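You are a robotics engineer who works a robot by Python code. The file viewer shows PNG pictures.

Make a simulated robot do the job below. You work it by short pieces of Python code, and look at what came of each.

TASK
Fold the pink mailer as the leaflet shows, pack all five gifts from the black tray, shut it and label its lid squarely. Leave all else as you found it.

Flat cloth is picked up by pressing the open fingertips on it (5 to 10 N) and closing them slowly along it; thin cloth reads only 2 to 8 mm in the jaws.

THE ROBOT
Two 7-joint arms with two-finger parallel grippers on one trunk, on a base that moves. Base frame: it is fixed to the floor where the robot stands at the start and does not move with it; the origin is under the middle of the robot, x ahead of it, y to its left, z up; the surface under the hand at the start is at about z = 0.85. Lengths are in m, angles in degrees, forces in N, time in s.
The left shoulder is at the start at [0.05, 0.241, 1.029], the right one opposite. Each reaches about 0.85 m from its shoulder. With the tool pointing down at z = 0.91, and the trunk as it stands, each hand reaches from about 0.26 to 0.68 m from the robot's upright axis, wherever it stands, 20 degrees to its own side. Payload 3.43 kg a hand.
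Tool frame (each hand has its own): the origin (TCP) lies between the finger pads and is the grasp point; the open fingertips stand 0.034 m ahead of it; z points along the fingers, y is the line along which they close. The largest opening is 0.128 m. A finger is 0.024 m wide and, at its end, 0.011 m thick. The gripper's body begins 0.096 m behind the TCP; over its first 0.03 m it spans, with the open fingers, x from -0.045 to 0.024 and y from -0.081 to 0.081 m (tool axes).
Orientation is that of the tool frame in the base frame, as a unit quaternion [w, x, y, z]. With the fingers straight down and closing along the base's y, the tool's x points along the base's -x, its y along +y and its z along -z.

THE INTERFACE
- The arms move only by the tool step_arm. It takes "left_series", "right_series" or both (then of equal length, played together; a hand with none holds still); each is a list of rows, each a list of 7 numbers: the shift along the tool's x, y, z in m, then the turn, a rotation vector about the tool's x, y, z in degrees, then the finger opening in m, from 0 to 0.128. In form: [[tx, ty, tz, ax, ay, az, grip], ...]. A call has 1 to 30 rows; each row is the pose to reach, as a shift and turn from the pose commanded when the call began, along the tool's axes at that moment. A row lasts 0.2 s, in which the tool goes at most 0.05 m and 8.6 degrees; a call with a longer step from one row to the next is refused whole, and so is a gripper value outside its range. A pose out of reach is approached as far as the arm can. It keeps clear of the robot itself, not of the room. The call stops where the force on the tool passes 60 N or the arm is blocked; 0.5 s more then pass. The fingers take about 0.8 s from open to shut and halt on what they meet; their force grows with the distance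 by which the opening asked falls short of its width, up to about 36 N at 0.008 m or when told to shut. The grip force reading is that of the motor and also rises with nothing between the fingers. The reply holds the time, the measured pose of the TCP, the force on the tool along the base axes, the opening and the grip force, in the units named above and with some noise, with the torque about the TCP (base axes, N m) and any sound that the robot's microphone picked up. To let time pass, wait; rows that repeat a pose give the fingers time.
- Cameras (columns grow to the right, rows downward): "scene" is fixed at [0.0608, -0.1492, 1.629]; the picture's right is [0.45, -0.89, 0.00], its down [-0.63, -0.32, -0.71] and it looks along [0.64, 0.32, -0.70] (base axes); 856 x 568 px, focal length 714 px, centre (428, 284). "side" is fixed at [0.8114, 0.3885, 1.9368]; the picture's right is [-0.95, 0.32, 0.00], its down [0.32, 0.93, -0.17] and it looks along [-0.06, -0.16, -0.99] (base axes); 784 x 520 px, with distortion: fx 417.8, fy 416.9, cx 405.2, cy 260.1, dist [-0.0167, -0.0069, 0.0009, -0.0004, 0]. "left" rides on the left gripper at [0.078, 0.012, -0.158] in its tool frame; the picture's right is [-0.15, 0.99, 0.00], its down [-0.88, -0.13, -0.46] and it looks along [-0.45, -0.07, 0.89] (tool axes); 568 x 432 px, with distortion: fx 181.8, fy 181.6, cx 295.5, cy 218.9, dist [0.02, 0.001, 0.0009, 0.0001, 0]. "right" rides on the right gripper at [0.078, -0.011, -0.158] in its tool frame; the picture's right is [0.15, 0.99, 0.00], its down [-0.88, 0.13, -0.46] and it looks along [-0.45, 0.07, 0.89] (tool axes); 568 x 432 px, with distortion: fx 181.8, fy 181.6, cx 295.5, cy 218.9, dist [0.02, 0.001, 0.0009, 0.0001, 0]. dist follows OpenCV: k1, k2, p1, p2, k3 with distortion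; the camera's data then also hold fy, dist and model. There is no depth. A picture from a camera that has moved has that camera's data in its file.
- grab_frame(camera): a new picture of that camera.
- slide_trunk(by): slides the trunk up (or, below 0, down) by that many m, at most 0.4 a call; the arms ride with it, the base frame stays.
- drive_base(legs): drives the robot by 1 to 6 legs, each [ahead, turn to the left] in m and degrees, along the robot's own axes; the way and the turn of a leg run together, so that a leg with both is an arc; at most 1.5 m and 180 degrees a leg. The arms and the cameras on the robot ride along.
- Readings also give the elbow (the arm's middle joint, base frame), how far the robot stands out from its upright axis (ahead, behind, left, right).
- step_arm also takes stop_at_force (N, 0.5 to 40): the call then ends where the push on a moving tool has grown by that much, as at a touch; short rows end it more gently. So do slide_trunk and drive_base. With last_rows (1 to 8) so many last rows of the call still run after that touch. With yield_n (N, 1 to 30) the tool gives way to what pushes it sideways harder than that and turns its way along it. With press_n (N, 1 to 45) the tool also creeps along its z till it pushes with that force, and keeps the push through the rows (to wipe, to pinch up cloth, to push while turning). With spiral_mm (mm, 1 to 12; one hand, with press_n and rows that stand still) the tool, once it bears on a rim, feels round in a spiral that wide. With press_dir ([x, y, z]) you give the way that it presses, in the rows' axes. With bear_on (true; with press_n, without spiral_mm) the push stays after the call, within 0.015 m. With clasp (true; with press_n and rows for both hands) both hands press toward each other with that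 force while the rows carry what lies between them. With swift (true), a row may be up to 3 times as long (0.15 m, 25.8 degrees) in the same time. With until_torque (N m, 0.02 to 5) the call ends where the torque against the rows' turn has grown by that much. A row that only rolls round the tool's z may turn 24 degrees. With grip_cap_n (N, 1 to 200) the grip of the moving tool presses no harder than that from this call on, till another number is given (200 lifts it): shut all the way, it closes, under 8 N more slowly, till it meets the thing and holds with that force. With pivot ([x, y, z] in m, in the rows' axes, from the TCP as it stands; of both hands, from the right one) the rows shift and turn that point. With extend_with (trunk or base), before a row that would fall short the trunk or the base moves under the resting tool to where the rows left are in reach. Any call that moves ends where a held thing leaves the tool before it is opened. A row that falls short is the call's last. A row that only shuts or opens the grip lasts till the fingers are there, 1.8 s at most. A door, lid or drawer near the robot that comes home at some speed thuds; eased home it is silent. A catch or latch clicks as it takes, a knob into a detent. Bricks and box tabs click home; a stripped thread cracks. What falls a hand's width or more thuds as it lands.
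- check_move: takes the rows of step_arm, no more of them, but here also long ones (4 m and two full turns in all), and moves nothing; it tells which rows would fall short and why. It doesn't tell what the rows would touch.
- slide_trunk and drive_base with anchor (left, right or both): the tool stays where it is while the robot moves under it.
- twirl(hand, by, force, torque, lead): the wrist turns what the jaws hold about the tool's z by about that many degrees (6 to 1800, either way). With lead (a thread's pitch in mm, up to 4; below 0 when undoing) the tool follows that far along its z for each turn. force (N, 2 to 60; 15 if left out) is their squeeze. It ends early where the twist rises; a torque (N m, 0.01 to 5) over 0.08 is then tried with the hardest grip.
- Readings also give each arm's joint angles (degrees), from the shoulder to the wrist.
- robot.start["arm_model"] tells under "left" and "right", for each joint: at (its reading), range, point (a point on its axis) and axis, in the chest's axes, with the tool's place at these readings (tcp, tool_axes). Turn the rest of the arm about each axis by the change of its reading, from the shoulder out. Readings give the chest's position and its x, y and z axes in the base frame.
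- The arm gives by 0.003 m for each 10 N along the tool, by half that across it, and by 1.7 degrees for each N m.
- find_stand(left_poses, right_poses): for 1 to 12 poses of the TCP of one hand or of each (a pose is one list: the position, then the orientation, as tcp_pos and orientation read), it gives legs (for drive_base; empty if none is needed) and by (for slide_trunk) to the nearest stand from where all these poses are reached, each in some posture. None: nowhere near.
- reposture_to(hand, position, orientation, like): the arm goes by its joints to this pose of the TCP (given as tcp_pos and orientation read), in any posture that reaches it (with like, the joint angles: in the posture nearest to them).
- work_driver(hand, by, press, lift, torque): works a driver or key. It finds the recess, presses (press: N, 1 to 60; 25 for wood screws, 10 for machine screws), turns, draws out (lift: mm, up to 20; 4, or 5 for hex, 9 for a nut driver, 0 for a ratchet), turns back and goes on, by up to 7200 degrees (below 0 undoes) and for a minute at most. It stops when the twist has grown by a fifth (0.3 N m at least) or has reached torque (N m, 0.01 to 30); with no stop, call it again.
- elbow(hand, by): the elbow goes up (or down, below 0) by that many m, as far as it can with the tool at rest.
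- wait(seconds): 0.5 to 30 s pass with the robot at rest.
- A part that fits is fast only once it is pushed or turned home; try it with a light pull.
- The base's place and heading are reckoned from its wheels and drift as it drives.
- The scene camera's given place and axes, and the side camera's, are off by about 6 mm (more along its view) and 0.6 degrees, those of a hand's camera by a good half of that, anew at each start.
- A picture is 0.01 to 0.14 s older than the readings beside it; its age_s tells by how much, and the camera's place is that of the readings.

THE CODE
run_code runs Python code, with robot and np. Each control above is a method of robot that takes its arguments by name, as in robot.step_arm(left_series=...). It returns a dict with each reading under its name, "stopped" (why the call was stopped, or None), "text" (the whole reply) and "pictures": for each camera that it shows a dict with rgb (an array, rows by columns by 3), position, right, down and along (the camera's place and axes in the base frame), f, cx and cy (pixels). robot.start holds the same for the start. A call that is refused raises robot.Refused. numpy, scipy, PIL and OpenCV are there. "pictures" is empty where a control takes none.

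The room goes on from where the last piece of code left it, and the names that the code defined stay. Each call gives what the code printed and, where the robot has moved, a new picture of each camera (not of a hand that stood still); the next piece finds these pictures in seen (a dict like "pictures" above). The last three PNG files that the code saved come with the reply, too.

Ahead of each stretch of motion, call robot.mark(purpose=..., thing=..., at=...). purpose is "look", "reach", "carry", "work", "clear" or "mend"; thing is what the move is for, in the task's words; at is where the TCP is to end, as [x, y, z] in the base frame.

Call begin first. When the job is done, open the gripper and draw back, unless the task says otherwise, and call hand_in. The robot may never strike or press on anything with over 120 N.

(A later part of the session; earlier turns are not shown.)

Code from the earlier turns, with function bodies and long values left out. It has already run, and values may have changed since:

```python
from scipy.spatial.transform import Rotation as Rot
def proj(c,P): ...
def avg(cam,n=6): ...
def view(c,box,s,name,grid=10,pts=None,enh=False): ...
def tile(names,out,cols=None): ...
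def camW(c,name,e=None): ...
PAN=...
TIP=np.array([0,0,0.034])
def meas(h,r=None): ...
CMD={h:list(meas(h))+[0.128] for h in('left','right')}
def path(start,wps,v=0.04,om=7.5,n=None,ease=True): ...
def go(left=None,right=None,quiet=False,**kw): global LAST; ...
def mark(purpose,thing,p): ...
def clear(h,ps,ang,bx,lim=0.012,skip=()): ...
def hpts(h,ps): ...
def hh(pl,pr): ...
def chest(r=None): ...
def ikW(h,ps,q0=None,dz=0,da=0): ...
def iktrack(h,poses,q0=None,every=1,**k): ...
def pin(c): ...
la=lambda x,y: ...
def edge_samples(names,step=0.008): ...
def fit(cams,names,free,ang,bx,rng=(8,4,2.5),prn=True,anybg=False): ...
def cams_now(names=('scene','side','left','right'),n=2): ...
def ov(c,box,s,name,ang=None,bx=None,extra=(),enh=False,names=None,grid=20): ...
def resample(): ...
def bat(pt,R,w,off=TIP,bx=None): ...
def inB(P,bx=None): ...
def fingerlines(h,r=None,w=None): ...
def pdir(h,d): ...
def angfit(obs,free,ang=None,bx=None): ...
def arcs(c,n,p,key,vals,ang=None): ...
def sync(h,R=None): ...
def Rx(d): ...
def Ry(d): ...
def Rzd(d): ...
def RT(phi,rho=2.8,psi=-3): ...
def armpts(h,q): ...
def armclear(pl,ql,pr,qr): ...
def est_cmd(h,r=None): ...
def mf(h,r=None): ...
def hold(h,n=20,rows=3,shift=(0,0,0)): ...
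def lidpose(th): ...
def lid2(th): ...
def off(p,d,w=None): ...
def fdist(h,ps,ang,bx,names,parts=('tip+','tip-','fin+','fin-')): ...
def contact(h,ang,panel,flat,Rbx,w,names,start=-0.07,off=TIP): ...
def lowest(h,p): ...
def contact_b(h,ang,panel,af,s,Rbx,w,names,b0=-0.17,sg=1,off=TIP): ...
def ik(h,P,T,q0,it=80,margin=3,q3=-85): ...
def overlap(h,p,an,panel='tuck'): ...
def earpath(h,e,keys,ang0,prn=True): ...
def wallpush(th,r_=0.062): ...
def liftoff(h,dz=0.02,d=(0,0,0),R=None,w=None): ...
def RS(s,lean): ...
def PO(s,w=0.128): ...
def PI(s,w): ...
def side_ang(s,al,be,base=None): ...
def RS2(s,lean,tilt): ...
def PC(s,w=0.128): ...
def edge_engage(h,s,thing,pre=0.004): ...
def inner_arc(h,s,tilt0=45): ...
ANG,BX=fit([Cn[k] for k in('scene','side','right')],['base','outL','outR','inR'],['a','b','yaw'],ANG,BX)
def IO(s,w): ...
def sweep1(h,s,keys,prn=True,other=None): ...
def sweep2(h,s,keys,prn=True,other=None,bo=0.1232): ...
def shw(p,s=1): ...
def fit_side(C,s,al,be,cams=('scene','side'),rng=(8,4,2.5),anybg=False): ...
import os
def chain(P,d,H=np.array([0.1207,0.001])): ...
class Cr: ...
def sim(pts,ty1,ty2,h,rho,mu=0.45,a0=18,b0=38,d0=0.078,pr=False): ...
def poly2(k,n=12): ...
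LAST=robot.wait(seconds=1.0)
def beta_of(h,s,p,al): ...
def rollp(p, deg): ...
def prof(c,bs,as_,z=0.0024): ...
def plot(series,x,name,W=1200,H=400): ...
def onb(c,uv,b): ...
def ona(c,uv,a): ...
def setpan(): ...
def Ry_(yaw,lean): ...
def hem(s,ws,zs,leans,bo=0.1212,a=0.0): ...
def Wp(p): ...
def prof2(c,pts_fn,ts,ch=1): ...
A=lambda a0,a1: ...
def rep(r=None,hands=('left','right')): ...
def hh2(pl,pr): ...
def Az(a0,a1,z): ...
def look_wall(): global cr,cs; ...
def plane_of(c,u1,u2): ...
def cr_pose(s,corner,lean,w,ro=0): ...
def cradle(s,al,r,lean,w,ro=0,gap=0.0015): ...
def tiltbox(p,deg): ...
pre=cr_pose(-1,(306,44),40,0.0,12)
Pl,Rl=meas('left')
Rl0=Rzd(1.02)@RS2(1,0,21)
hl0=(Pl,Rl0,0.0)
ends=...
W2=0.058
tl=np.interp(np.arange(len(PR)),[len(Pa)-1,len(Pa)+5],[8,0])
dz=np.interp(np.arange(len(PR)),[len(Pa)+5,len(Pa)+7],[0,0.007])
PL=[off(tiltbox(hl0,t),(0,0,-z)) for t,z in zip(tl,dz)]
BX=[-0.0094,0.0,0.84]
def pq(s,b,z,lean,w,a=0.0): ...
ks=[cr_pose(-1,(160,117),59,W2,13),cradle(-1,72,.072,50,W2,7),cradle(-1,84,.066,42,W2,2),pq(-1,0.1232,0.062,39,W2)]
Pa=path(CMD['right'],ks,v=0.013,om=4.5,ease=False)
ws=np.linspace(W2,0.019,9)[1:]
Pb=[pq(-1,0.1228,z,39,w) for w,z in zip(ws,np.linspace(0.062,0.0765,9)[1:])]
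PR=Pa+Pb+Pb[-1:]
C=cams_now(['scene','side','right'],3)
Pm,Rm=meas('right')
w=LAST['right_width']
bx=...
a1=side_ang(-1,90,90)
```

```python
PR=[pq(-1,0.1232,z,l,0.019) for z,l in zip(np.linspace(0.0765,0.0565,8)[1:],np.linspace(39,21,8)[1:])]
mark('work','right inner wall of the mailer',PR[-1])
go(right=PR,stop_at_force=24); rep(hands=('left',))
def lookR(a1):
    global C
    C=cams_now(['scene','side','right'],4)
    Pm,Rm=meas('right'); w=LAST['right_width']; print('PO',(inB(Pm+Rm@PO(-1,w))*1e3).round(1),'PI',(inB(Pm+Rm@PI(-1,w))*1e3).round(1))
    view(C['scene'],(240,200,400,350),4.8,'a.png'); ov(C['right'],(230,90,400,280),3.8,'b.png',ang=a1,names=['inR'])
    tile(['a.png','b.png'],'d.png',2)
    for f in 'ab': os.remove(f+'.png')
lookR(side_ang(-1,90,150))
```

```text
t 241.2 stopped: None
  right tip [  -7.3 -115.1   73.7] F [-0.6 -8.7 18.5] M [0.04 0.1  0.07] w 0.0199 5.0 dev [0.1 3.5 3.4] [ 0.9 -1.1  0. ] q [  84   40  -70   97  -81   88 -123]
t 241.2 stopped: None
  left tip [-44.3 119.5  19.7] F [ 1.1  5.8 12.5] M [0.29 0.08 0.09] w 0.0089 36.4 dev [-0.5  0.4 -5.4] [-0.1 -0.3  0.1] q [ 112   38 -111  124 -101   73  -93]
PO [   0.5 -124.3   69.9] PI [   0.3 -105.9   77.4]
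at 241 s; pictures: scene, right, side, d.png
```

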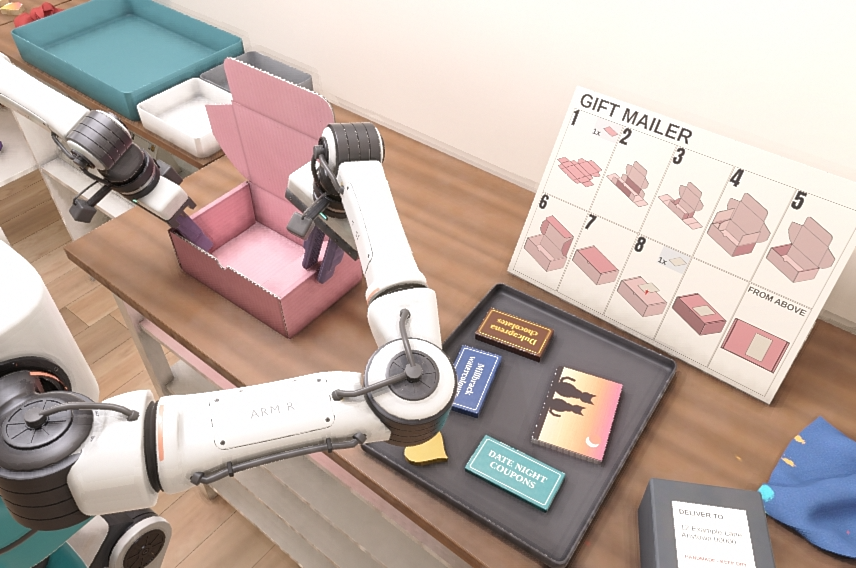

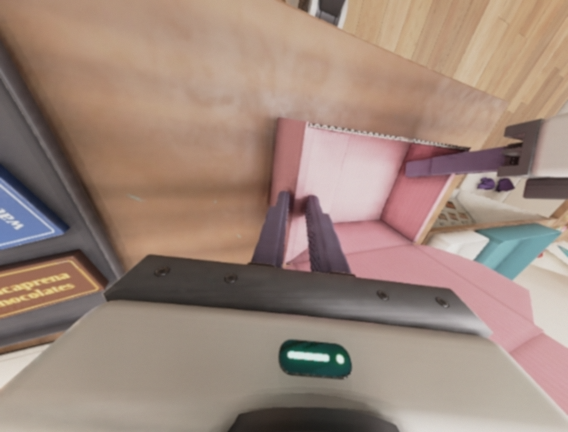

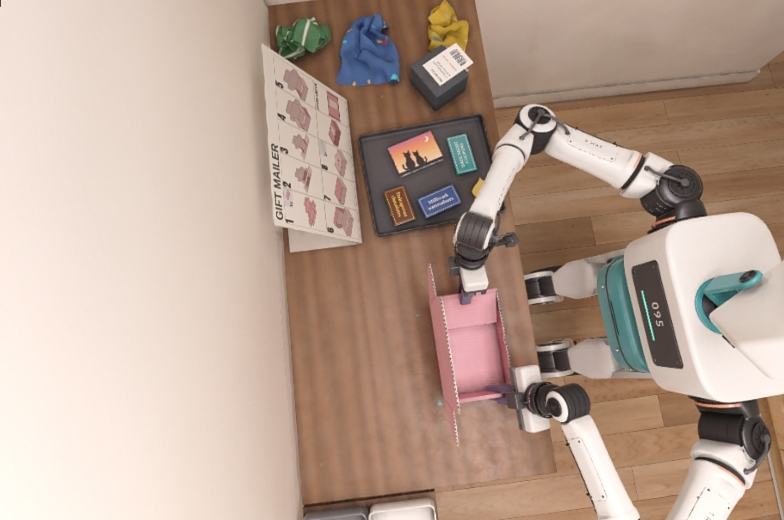

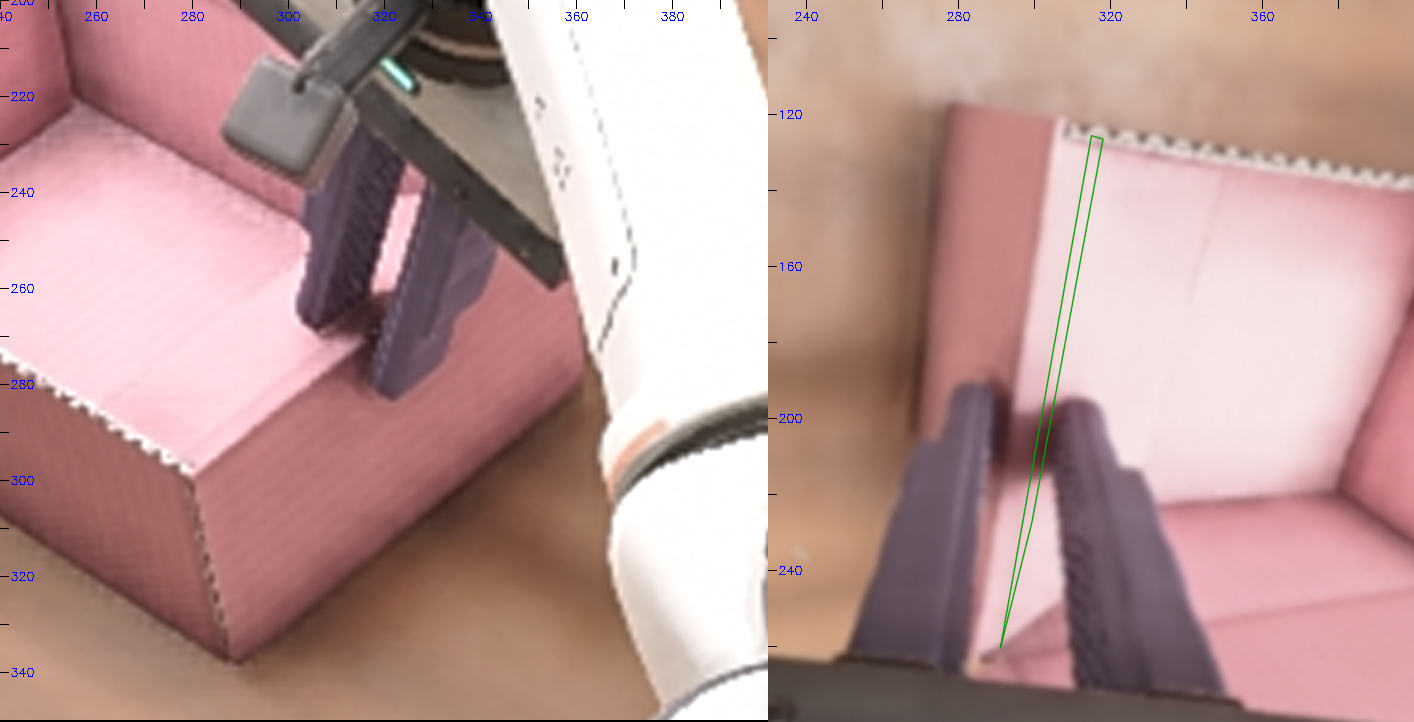

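```python
PR=[pq(-1,0.1245,z,l,0.019) for z,l in zip(np.linspace(0.0565,0.0475,5)[1:],np.linspace(21,13,5)[1:])]
go(right=PR,stop_at_force=16); rep(hands=('left',))
lookR(side_ang(-1,90,145))
```

```text
t 242.7 stopped: None
  right tip [  -7.2 -114.9   58.4] F [ 0.2 -3.9  9.8] M [-0.08 -0.02 -0.01] w 0.0198 4.8 dev [-0.2  2.2  3.2] [ 0.6 -1.   0.1] q [  86   36  -74   96  -86   92 -119]
t 242.7 stopped: None
  left tip [-44.3 119.5  19.7] F [ 0.3  5.7 12.8] M [0.31 0.06 0.11] w 0.0089 35.7 dev [-0.1  0.5 -5.5] [-0.1 -0.3  0.1] q [ 112   38 -111  124 -101   73  -93]
PO [   0.5 -124.5   56. ] PI [   0.4 -105.3   60.7]
at 243 s; pictures: scene, right, side, d.png
```

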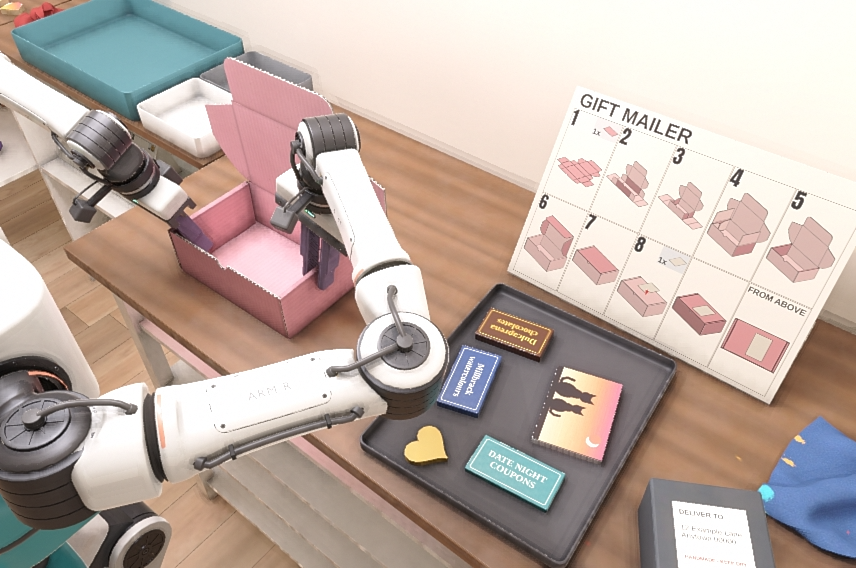

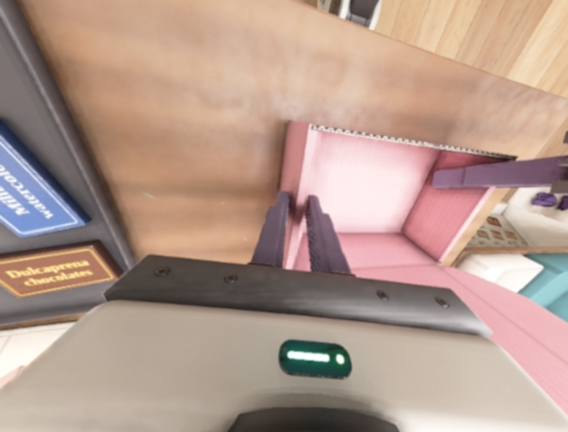

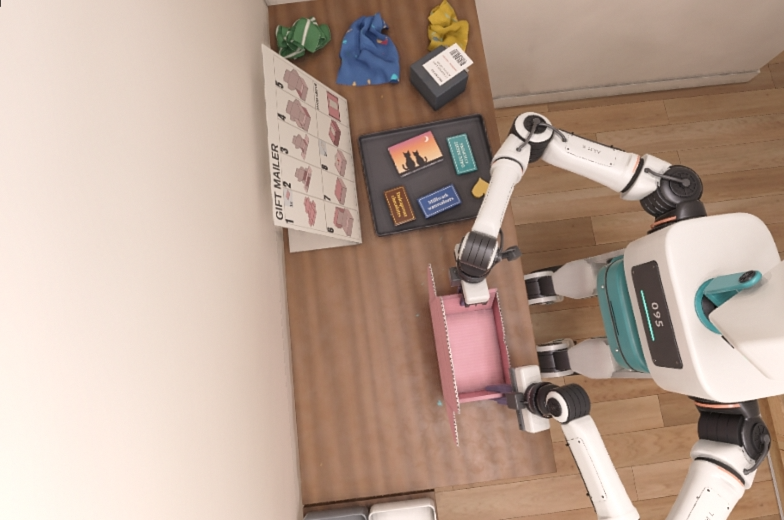

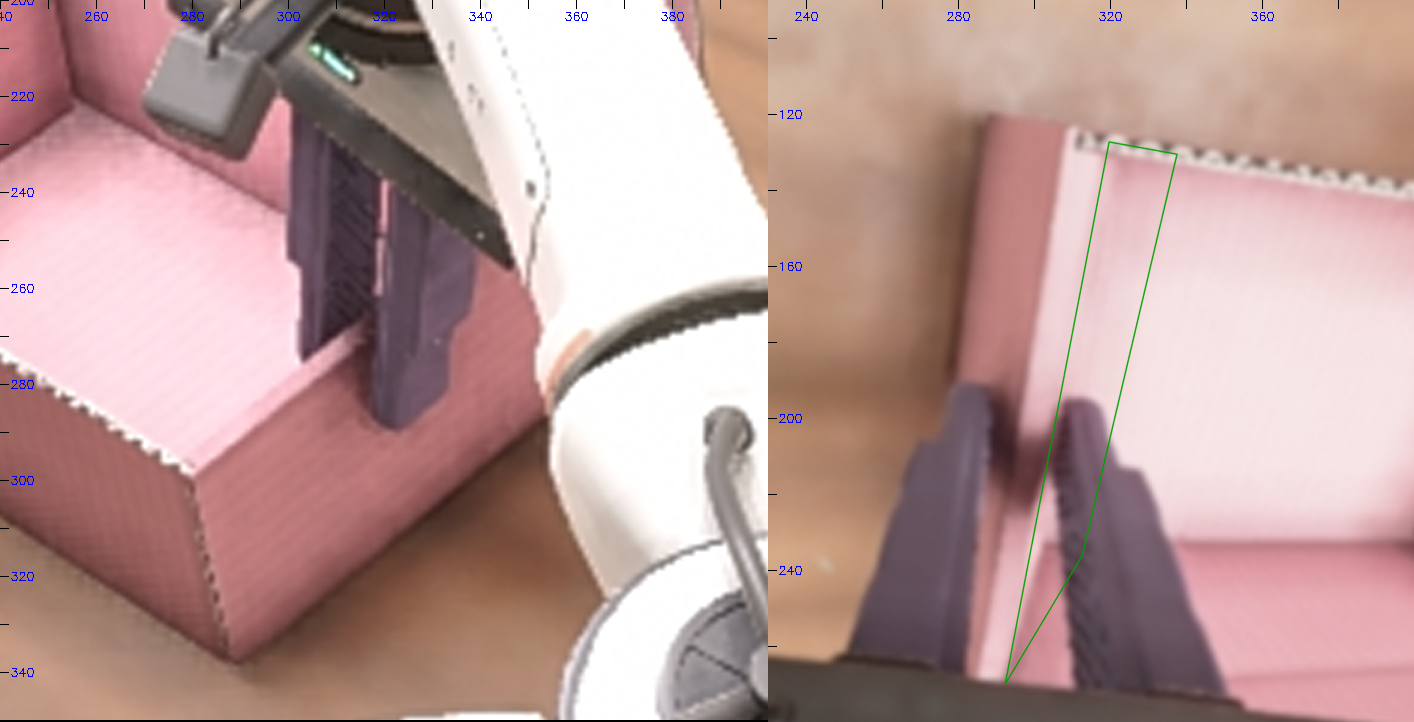

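```python
Pd=[(pq(-1,0.1245,z,l,w)[0],Rzd(BX[2])@RS(-1,l),wl) for z,l,w,wl in[(0.043,10,0.022,0.026),(0.036,7,0.026,0.030),(0.030,3.5,0.030,0.034),(0.025,1,0.034,0.034),(0.024,0,0.034,0.034)]]
Ps=[(pq(-1,0.1242,z,0,max(w,0.0102))[0],Rzd(BX[2])@RS(-1,0),w) for z,w in[(0.0255,0.030),(0.027,0.026),(0.0285,0.022),(0.0295,0.018),(0.030,0.014),(0.030,0.010),(0.029,0.006),(0.028,0.002),(0.028,0.002)]]
go(right=Pd+Ps); rep(hands=('left',))
lookR(side_ang(-1,90,180))
```

```text
t 245.6 stopped: None
  right tip [  -6.7 -116.7   32.3] F [ 0.7 -1.5  4.4] M [ 0.45  0.07 -0.06] w 0.0175 30.6 dev [0.  2.3 1.9] [ 1.5 -1.  -0.1] q [  89   28  -80   93  -91   98 -115]
t 245.6 stopped: None
  left tip [-44.3 119.1  19.7] F [ 0.6  4.6 12.8] M [0.22 0.07 0.02] w 0.0089 36.0 dev [-0.3  0.7 -5.5] [-0.2 -0.3 -0.2] q [ 112   38 -111  124 -101   73  -93]
PO [   1.  -125.4   32.1] PI [   1.  -108.    32.5]
at 246 s; pictures: scene, right, side, d.png
```

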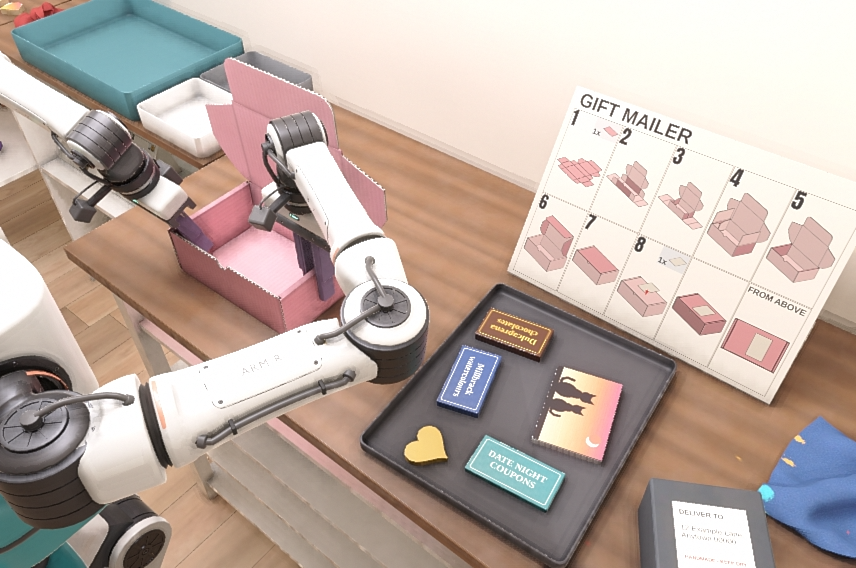

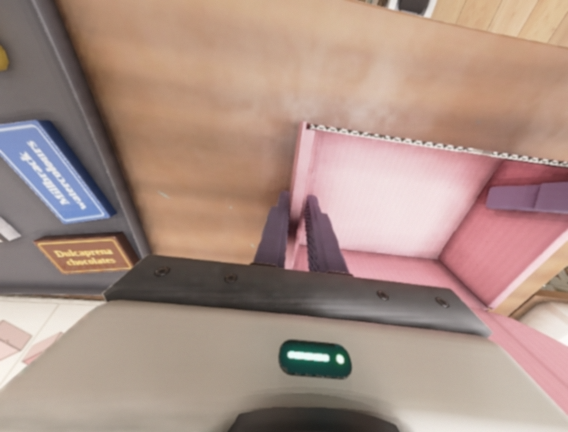

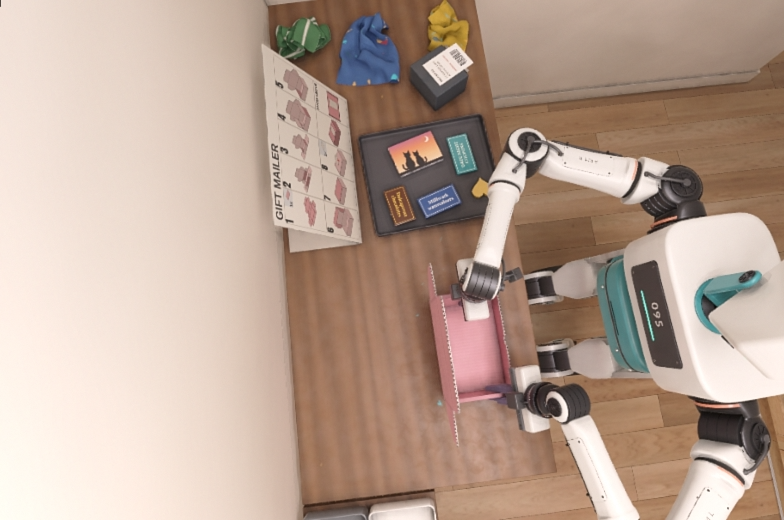

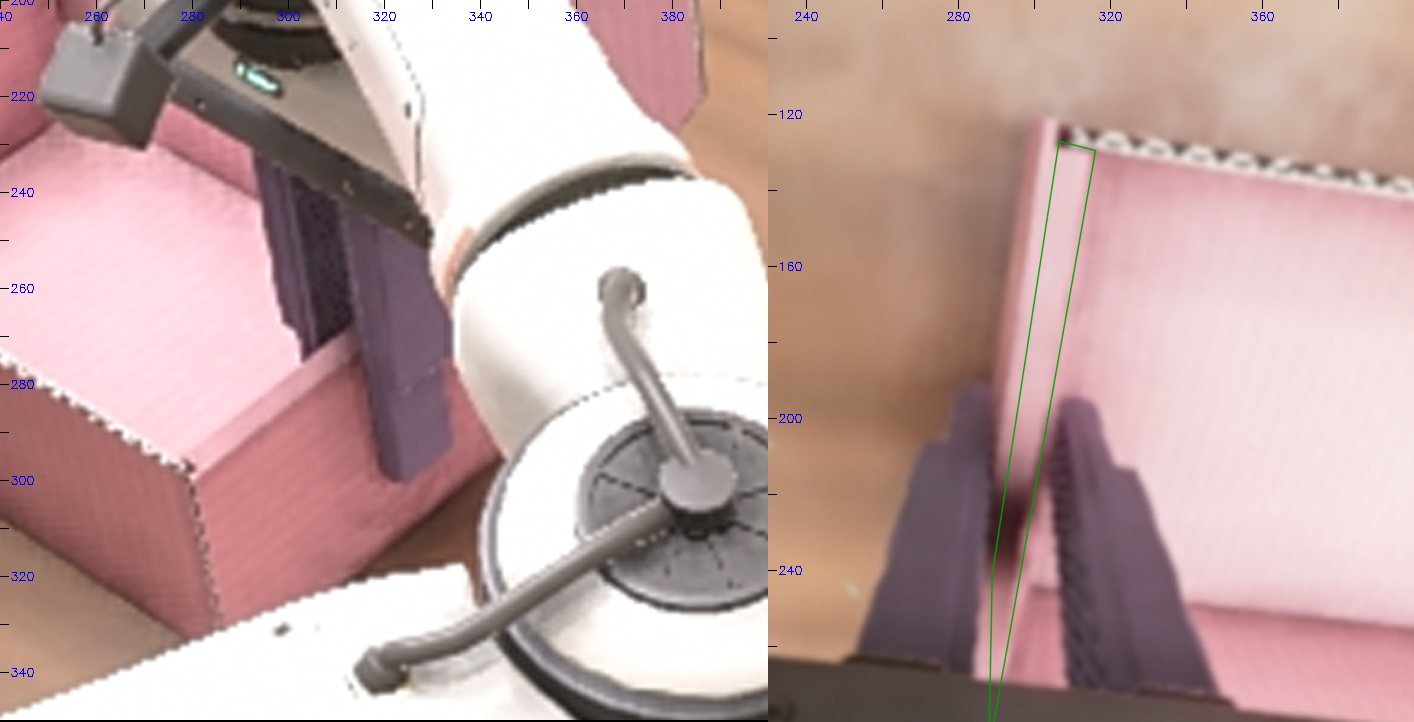

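```python
def pc_(z,lean,b=0.1191,w=0.002): return bat((0,-b,z),RS(-1,lean),w)
PR=[pc_(0.029,l) for l in(2,4,6,6,6)]
go(right=PR); rep(hands=('left',))
lookR(side_ang(-1,90,180))
```

```text
t 247.0 stopped: None
  right tip [  -7.5 -118.7   32.5] F [1.3 1.2 5.2] M [-1.02  0.04 -0.01] w 0.0125 36.1 dev [0.  0.6 0.9] [-1.  -0.8  0.1] q [  87   31  -78   94  -90   96 -116]
  > left_mean force: [0.88, 3.65, 12.44]
  > right_mean force: [-0.54, 0.83, 4.97]
t 247.0 stopped: None
  left tip [-44.3 118.9  19.7] F [ 0.5  4.2 12.4] M [0.23 0.1  0.09] w 0.0089 36.3 dev [ 0.   1.  -5.3] [-0.3 -0.3 -0. ] q [ 112   38 -111  124 -101   73  -93]
  > left_mean force: [0.88, 3.65, 12.44]
  > right_mean force: [-0.54, 0.83, 4.97]
PO [   0.2 -124.9   32. ] PI [ 1.000e-01 -1.125e+02  3.310e+01]
at 247 s; pictures: scene, right, side, d.png
```

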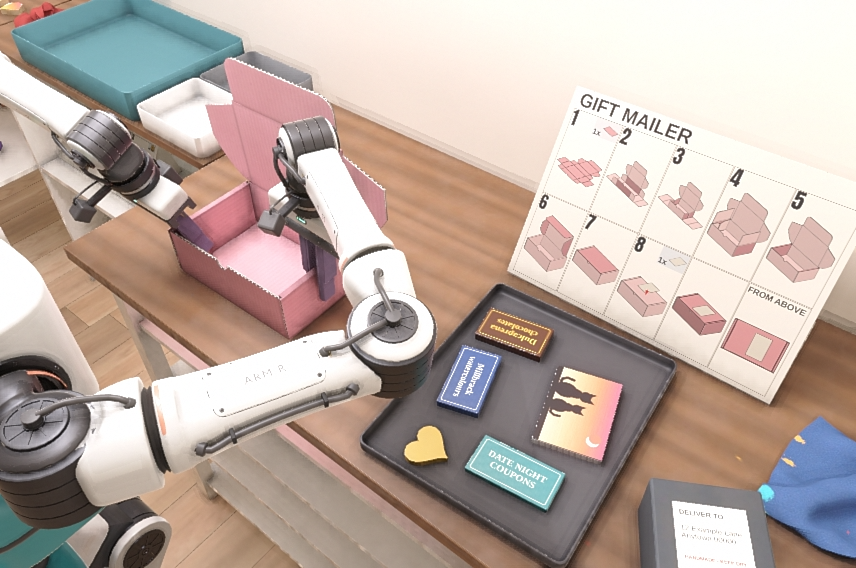

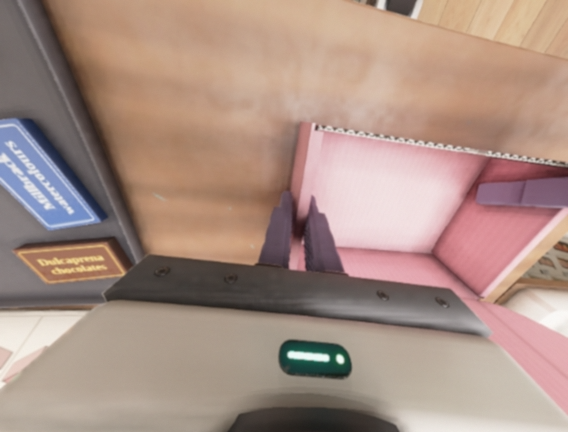

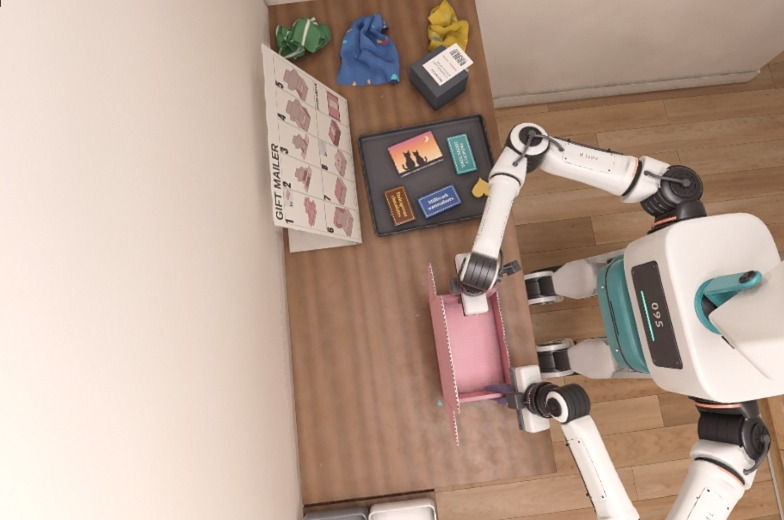

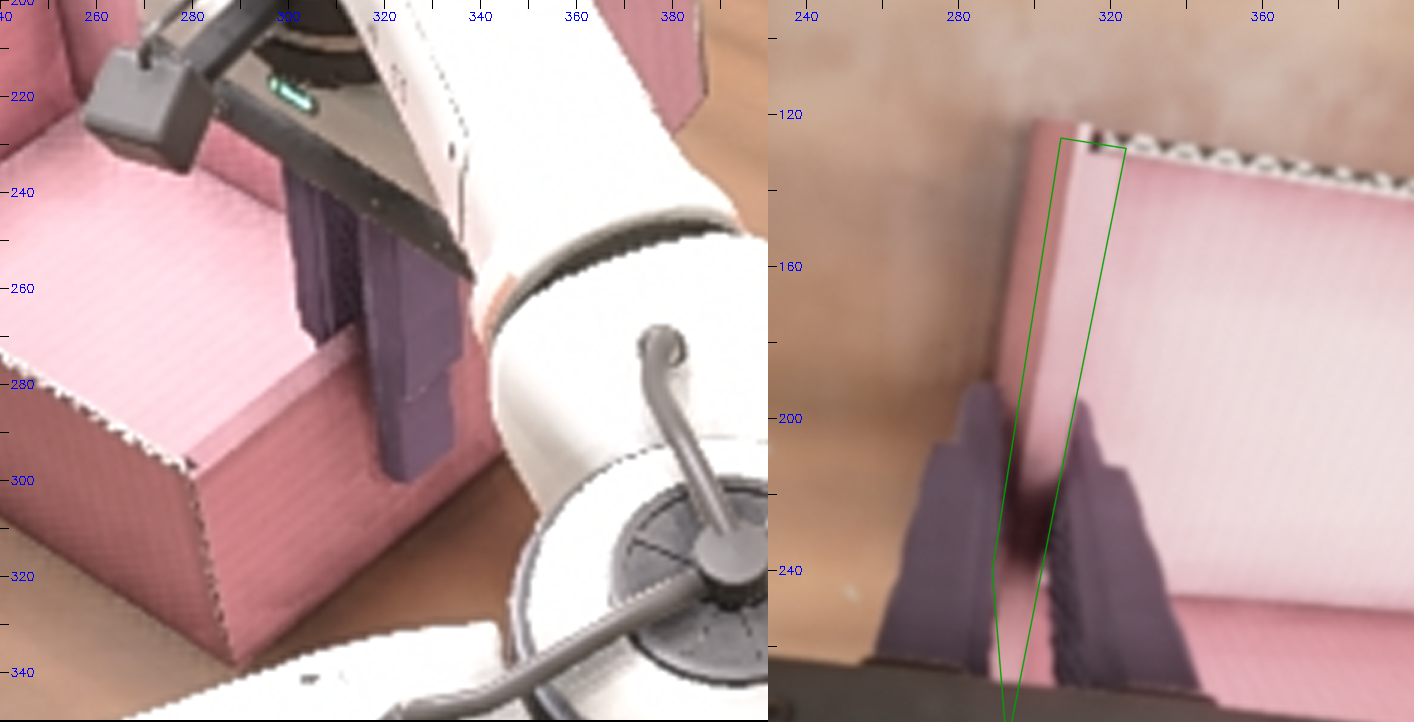

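```python
PR=[pc_(0.030,l,b=0.1195) for l in(4.5,3,1.5,0,0)]
go(right=PR); rep(hands=('left',))
lookR(side_ang(-1,90,180))
```

```text
t 248.0 stopped: None
  right tip [  -6.2 -119.1   32.4] F [ 1.2 -5.2  1.2] M [-0.1   0.23  0.15] w 0.0096 25.5 dev [0.3 3.  1.7] [ 0.4 -0.8  0.1] q [  89   28  -80   92  -91   99 -115]
t 248.0 stopped: None
  left tip [-44.3 118.8  19.7] F [-0.6  6.2 13.1] M [0.27 0.07 0.01] w 0.0089 35.9 dev [ 0.4 -0.4 -5.7] [-0.2 -0.3 -0. ] q [ 112   38 -111  124 -101   73  -93]
PO [   1.4 -124.    32.4] PI [   1.4 -114.4   32.4]
at 248 s; pictures: scene, right, side, d.png
```

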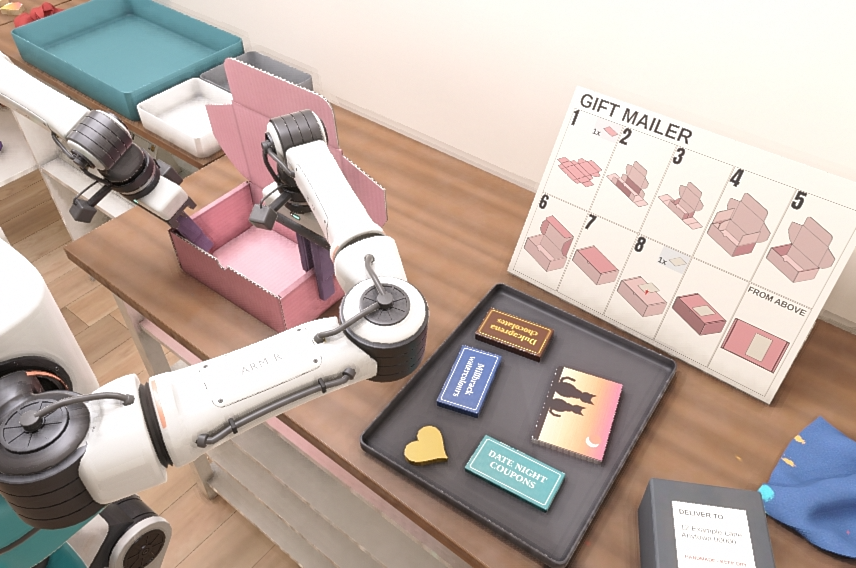

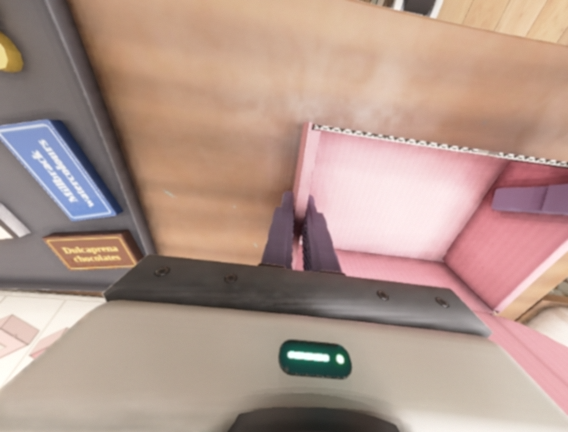

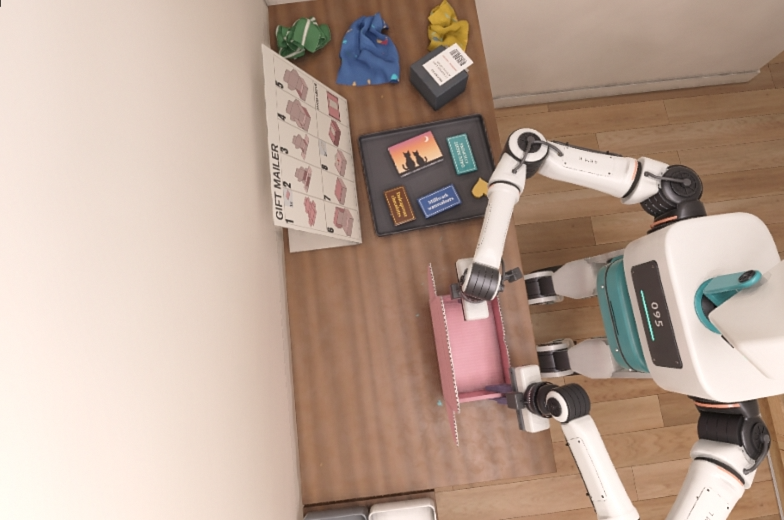

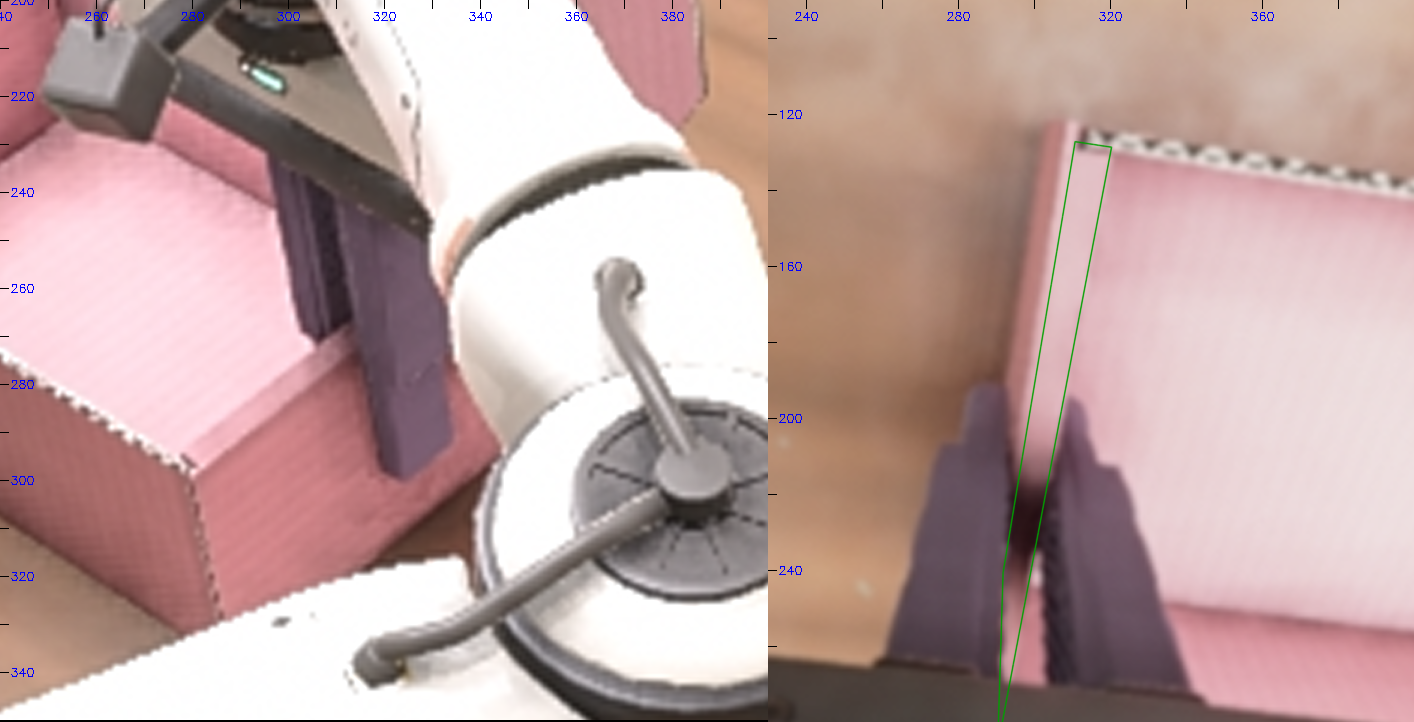

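```python
cl=camW(avg('left',6),'left'); cd=camW(avg('side',12),'side')
ex=[Wp([[a0,b,0.003],[a1,b,0.003]]) for b in(-0.1133,) for a0,a1 in((0.027,0.057),(-0.057,-0.027))]
print([proj(cl,e).round() for e in ex],[proj(cd,e).round() for e in ex])
view(cd,(435,285,505,330),14,'a.png',enh=2,grid=5)
view(cl,(60,170,260,310),5,'b.png',pts=[proj(cl,e) for e in ex])
```

```text
[array([[153., 242.],
       [166., 252.]]), array([[100., 203.],
       [122., 219.]])] [array([[450., 301.],
       [439., 303.]]), array([[482., 297.],
       [471., 298.]])]
at 248 s; pictures: a.png, b.png
```

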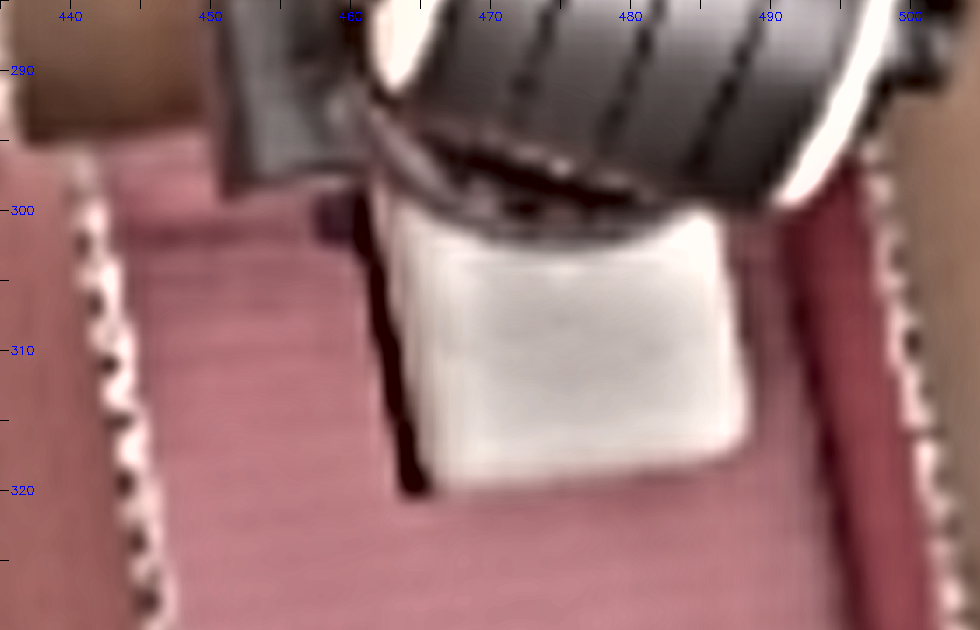

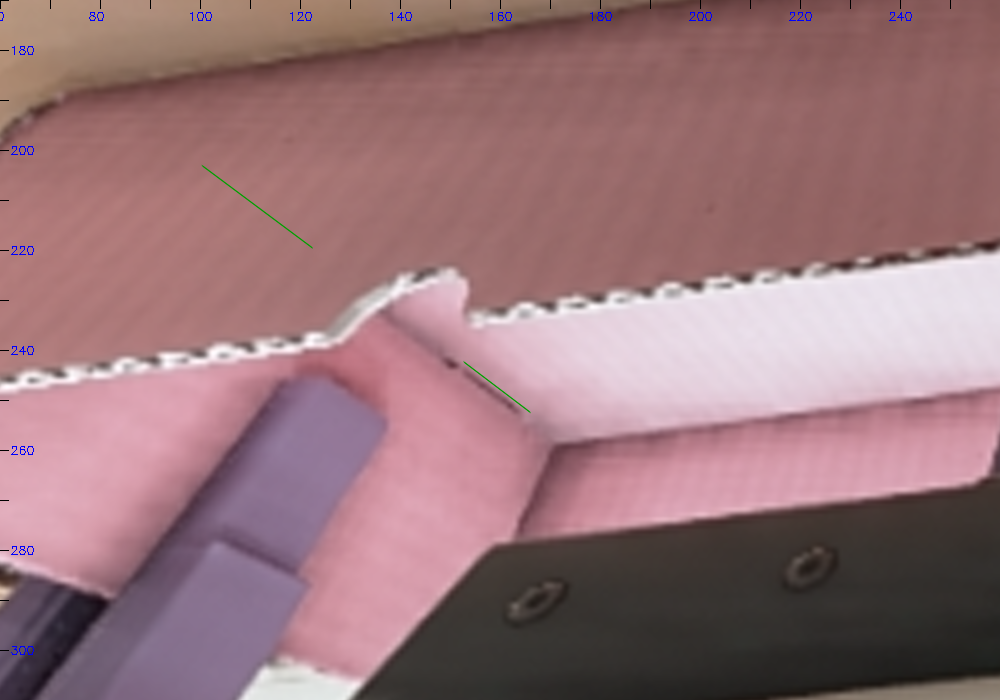

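```python
PR=[pc_(z,0,b=0.1205,w=0.0095) for z in(0.030,0.029,0.027,0.024,0.021,0.021)]
go(right=PR); rep(hands=('left',))
cl=camW(avg('left',6),'left'); view(cl,(100,200,200,280),7,'a.png')
cs=camW(avg('scene',8),'scene'); view(cs,(260,250,340,330),7,'b.png'); tile(['a.png','b.png'],'d.png')
for f in 'ab': os.remove(f+'.png')
```

```text
t 249.5 stopped: None
  right tip [  -9.1 -119.1   30.1] F [-3.7 -2.3 13.3] M [-0.01  0.03 -0.05] w 0.0136 17.9 dev [0.2 2.1 1.8] [ 1.  -0.6  0.2] q [  88   28  -80   93  -91   98 -115]
t 249.5 stopped: None
  left tip [-44.7 117.5  19.8] F [ 1.9  4.  12.1] M [ 0.21  0.34 -0.04] w 0.0089 35.8 dev [-1.4 -0.4 -5.1] [-0.3 -0.3 -0.3] q [ 112   38 -111  124 -101   72  -93]
at 249 s; pictures: scene, right, side, d.png
```

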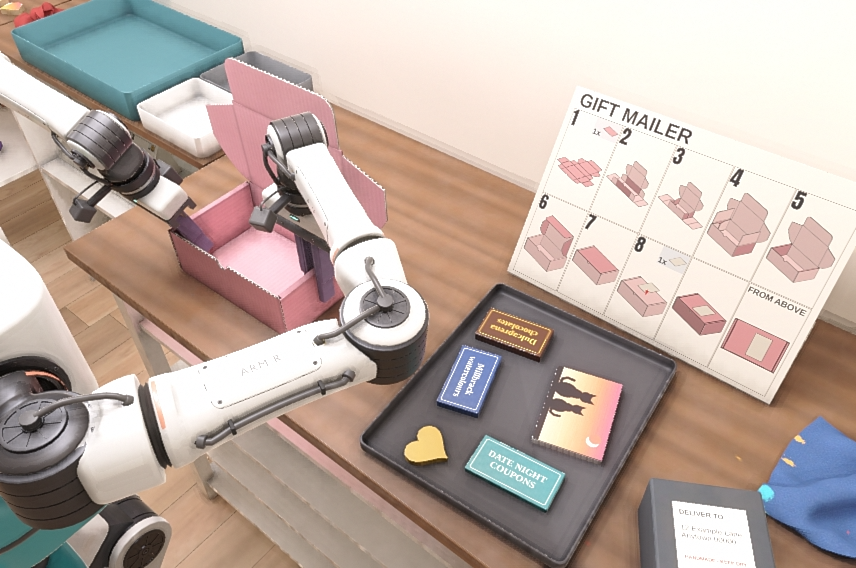

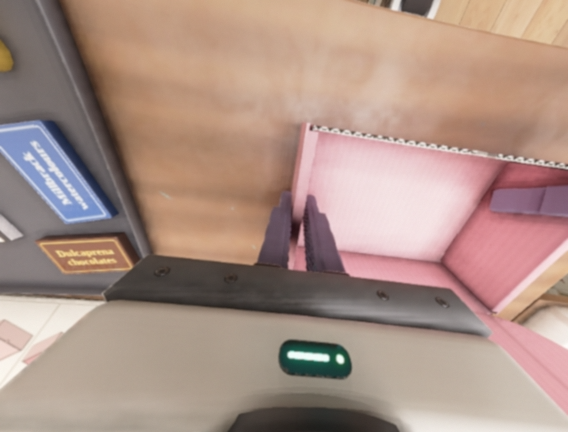

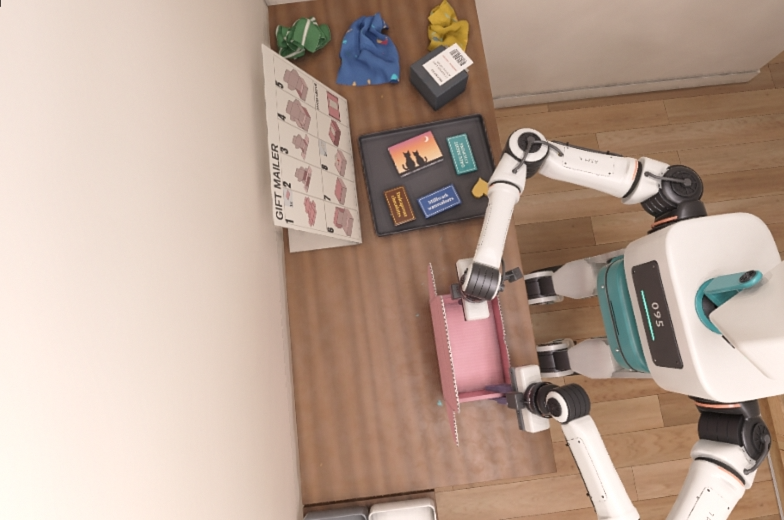

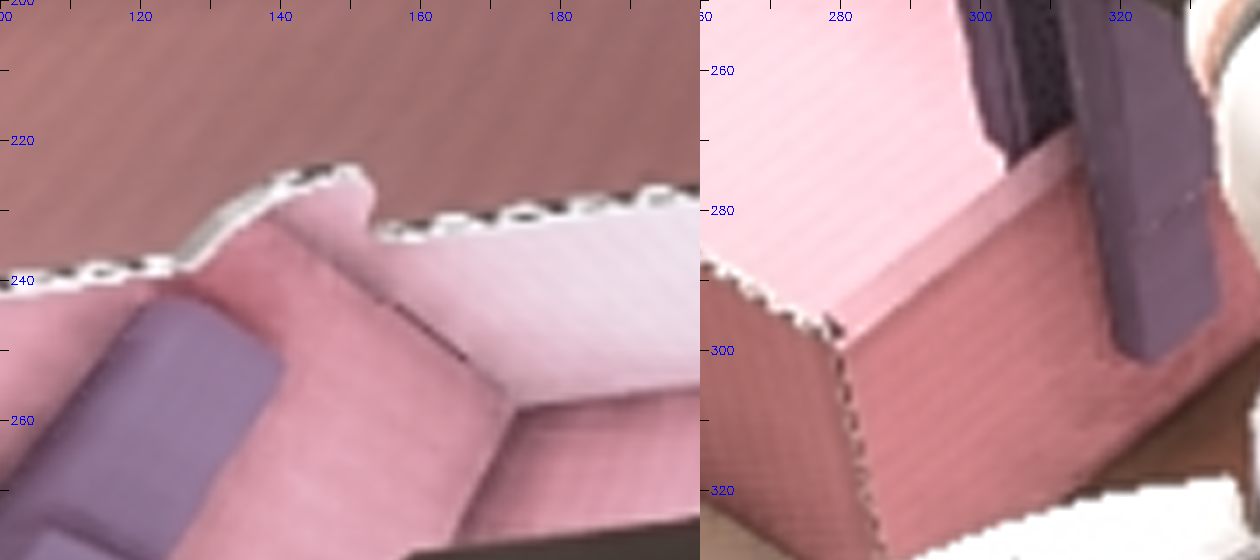

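```python
BX=[-0.0100,-0.0008,0.75]
Pm,Rm=meas('right'); print(inB(Pm+Rm@TIP)*1e3)
p0=(CMD['right'][0]+[0,0,0.005],CMD['right'][1],0.017)
prr=bat((-0.035,-0.1190,0.027),RS2(-1,0,21),0.017)
print(clear('right',prr,ANG,BX,skip=[k for k in PAN if k!='front'],lim=0.05),ikW('right',prr)[:3])
PR=[p0,p0]+path(p0,[prr],v=0.015,om=5.5)+[off(prr,(0,0,0),0.0)]*3+[off(prr,(0,0,0.001),0.0)]*2
mark('work','right inner wall of the mailer',prr)
go(right=PR,grip_cap_n=30); rep(hands=('left',))
cl=camW(avg('left',6),'left'); view(cl,(100,200,200,280),7,'a.png')
```

```text
[  -0.68358388 -118.26212149   30.10679606]
[('front', 'fin+', 8.1), ('front', 'fin-', 11.0), ('front', 'tip+', 21.8), ('front', 'tip-', 23.1)] (array([  90.37039294,   35.24572933,  -86.07971273,  122.22667951,
       -108.42055372,   92.25022459,  -93.42898719]), np.float64(1.5011122659325205e-16), np.float64(1.8529676602050425e-14))
t 253.3 stopped: None
  right tip [ -41.8 -121.8   29.9] F [ 2.  -7.1  0.9] M [-0.09  0.04 -0.15] w 0.0091 29.4 dev [0.3 2.4 1.4] [ 0.  -0.4 -0.5] q [  89   35  -84  122 -109   94  -93]
t 253.3 stopped: None
  left tip [-44.7 116.7  20. ] F [-0.8  4.2 12.7] M [ 0.23  0.09 -0.21] w 0.0089 35.8 dev [ 0.2 -1.3 -5.2] [-0.2 -0.1 -0.7] q [ 112   38 -111  124 -101   72  -94]
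at 253 s; pictures: scene, right, side, a.png
```

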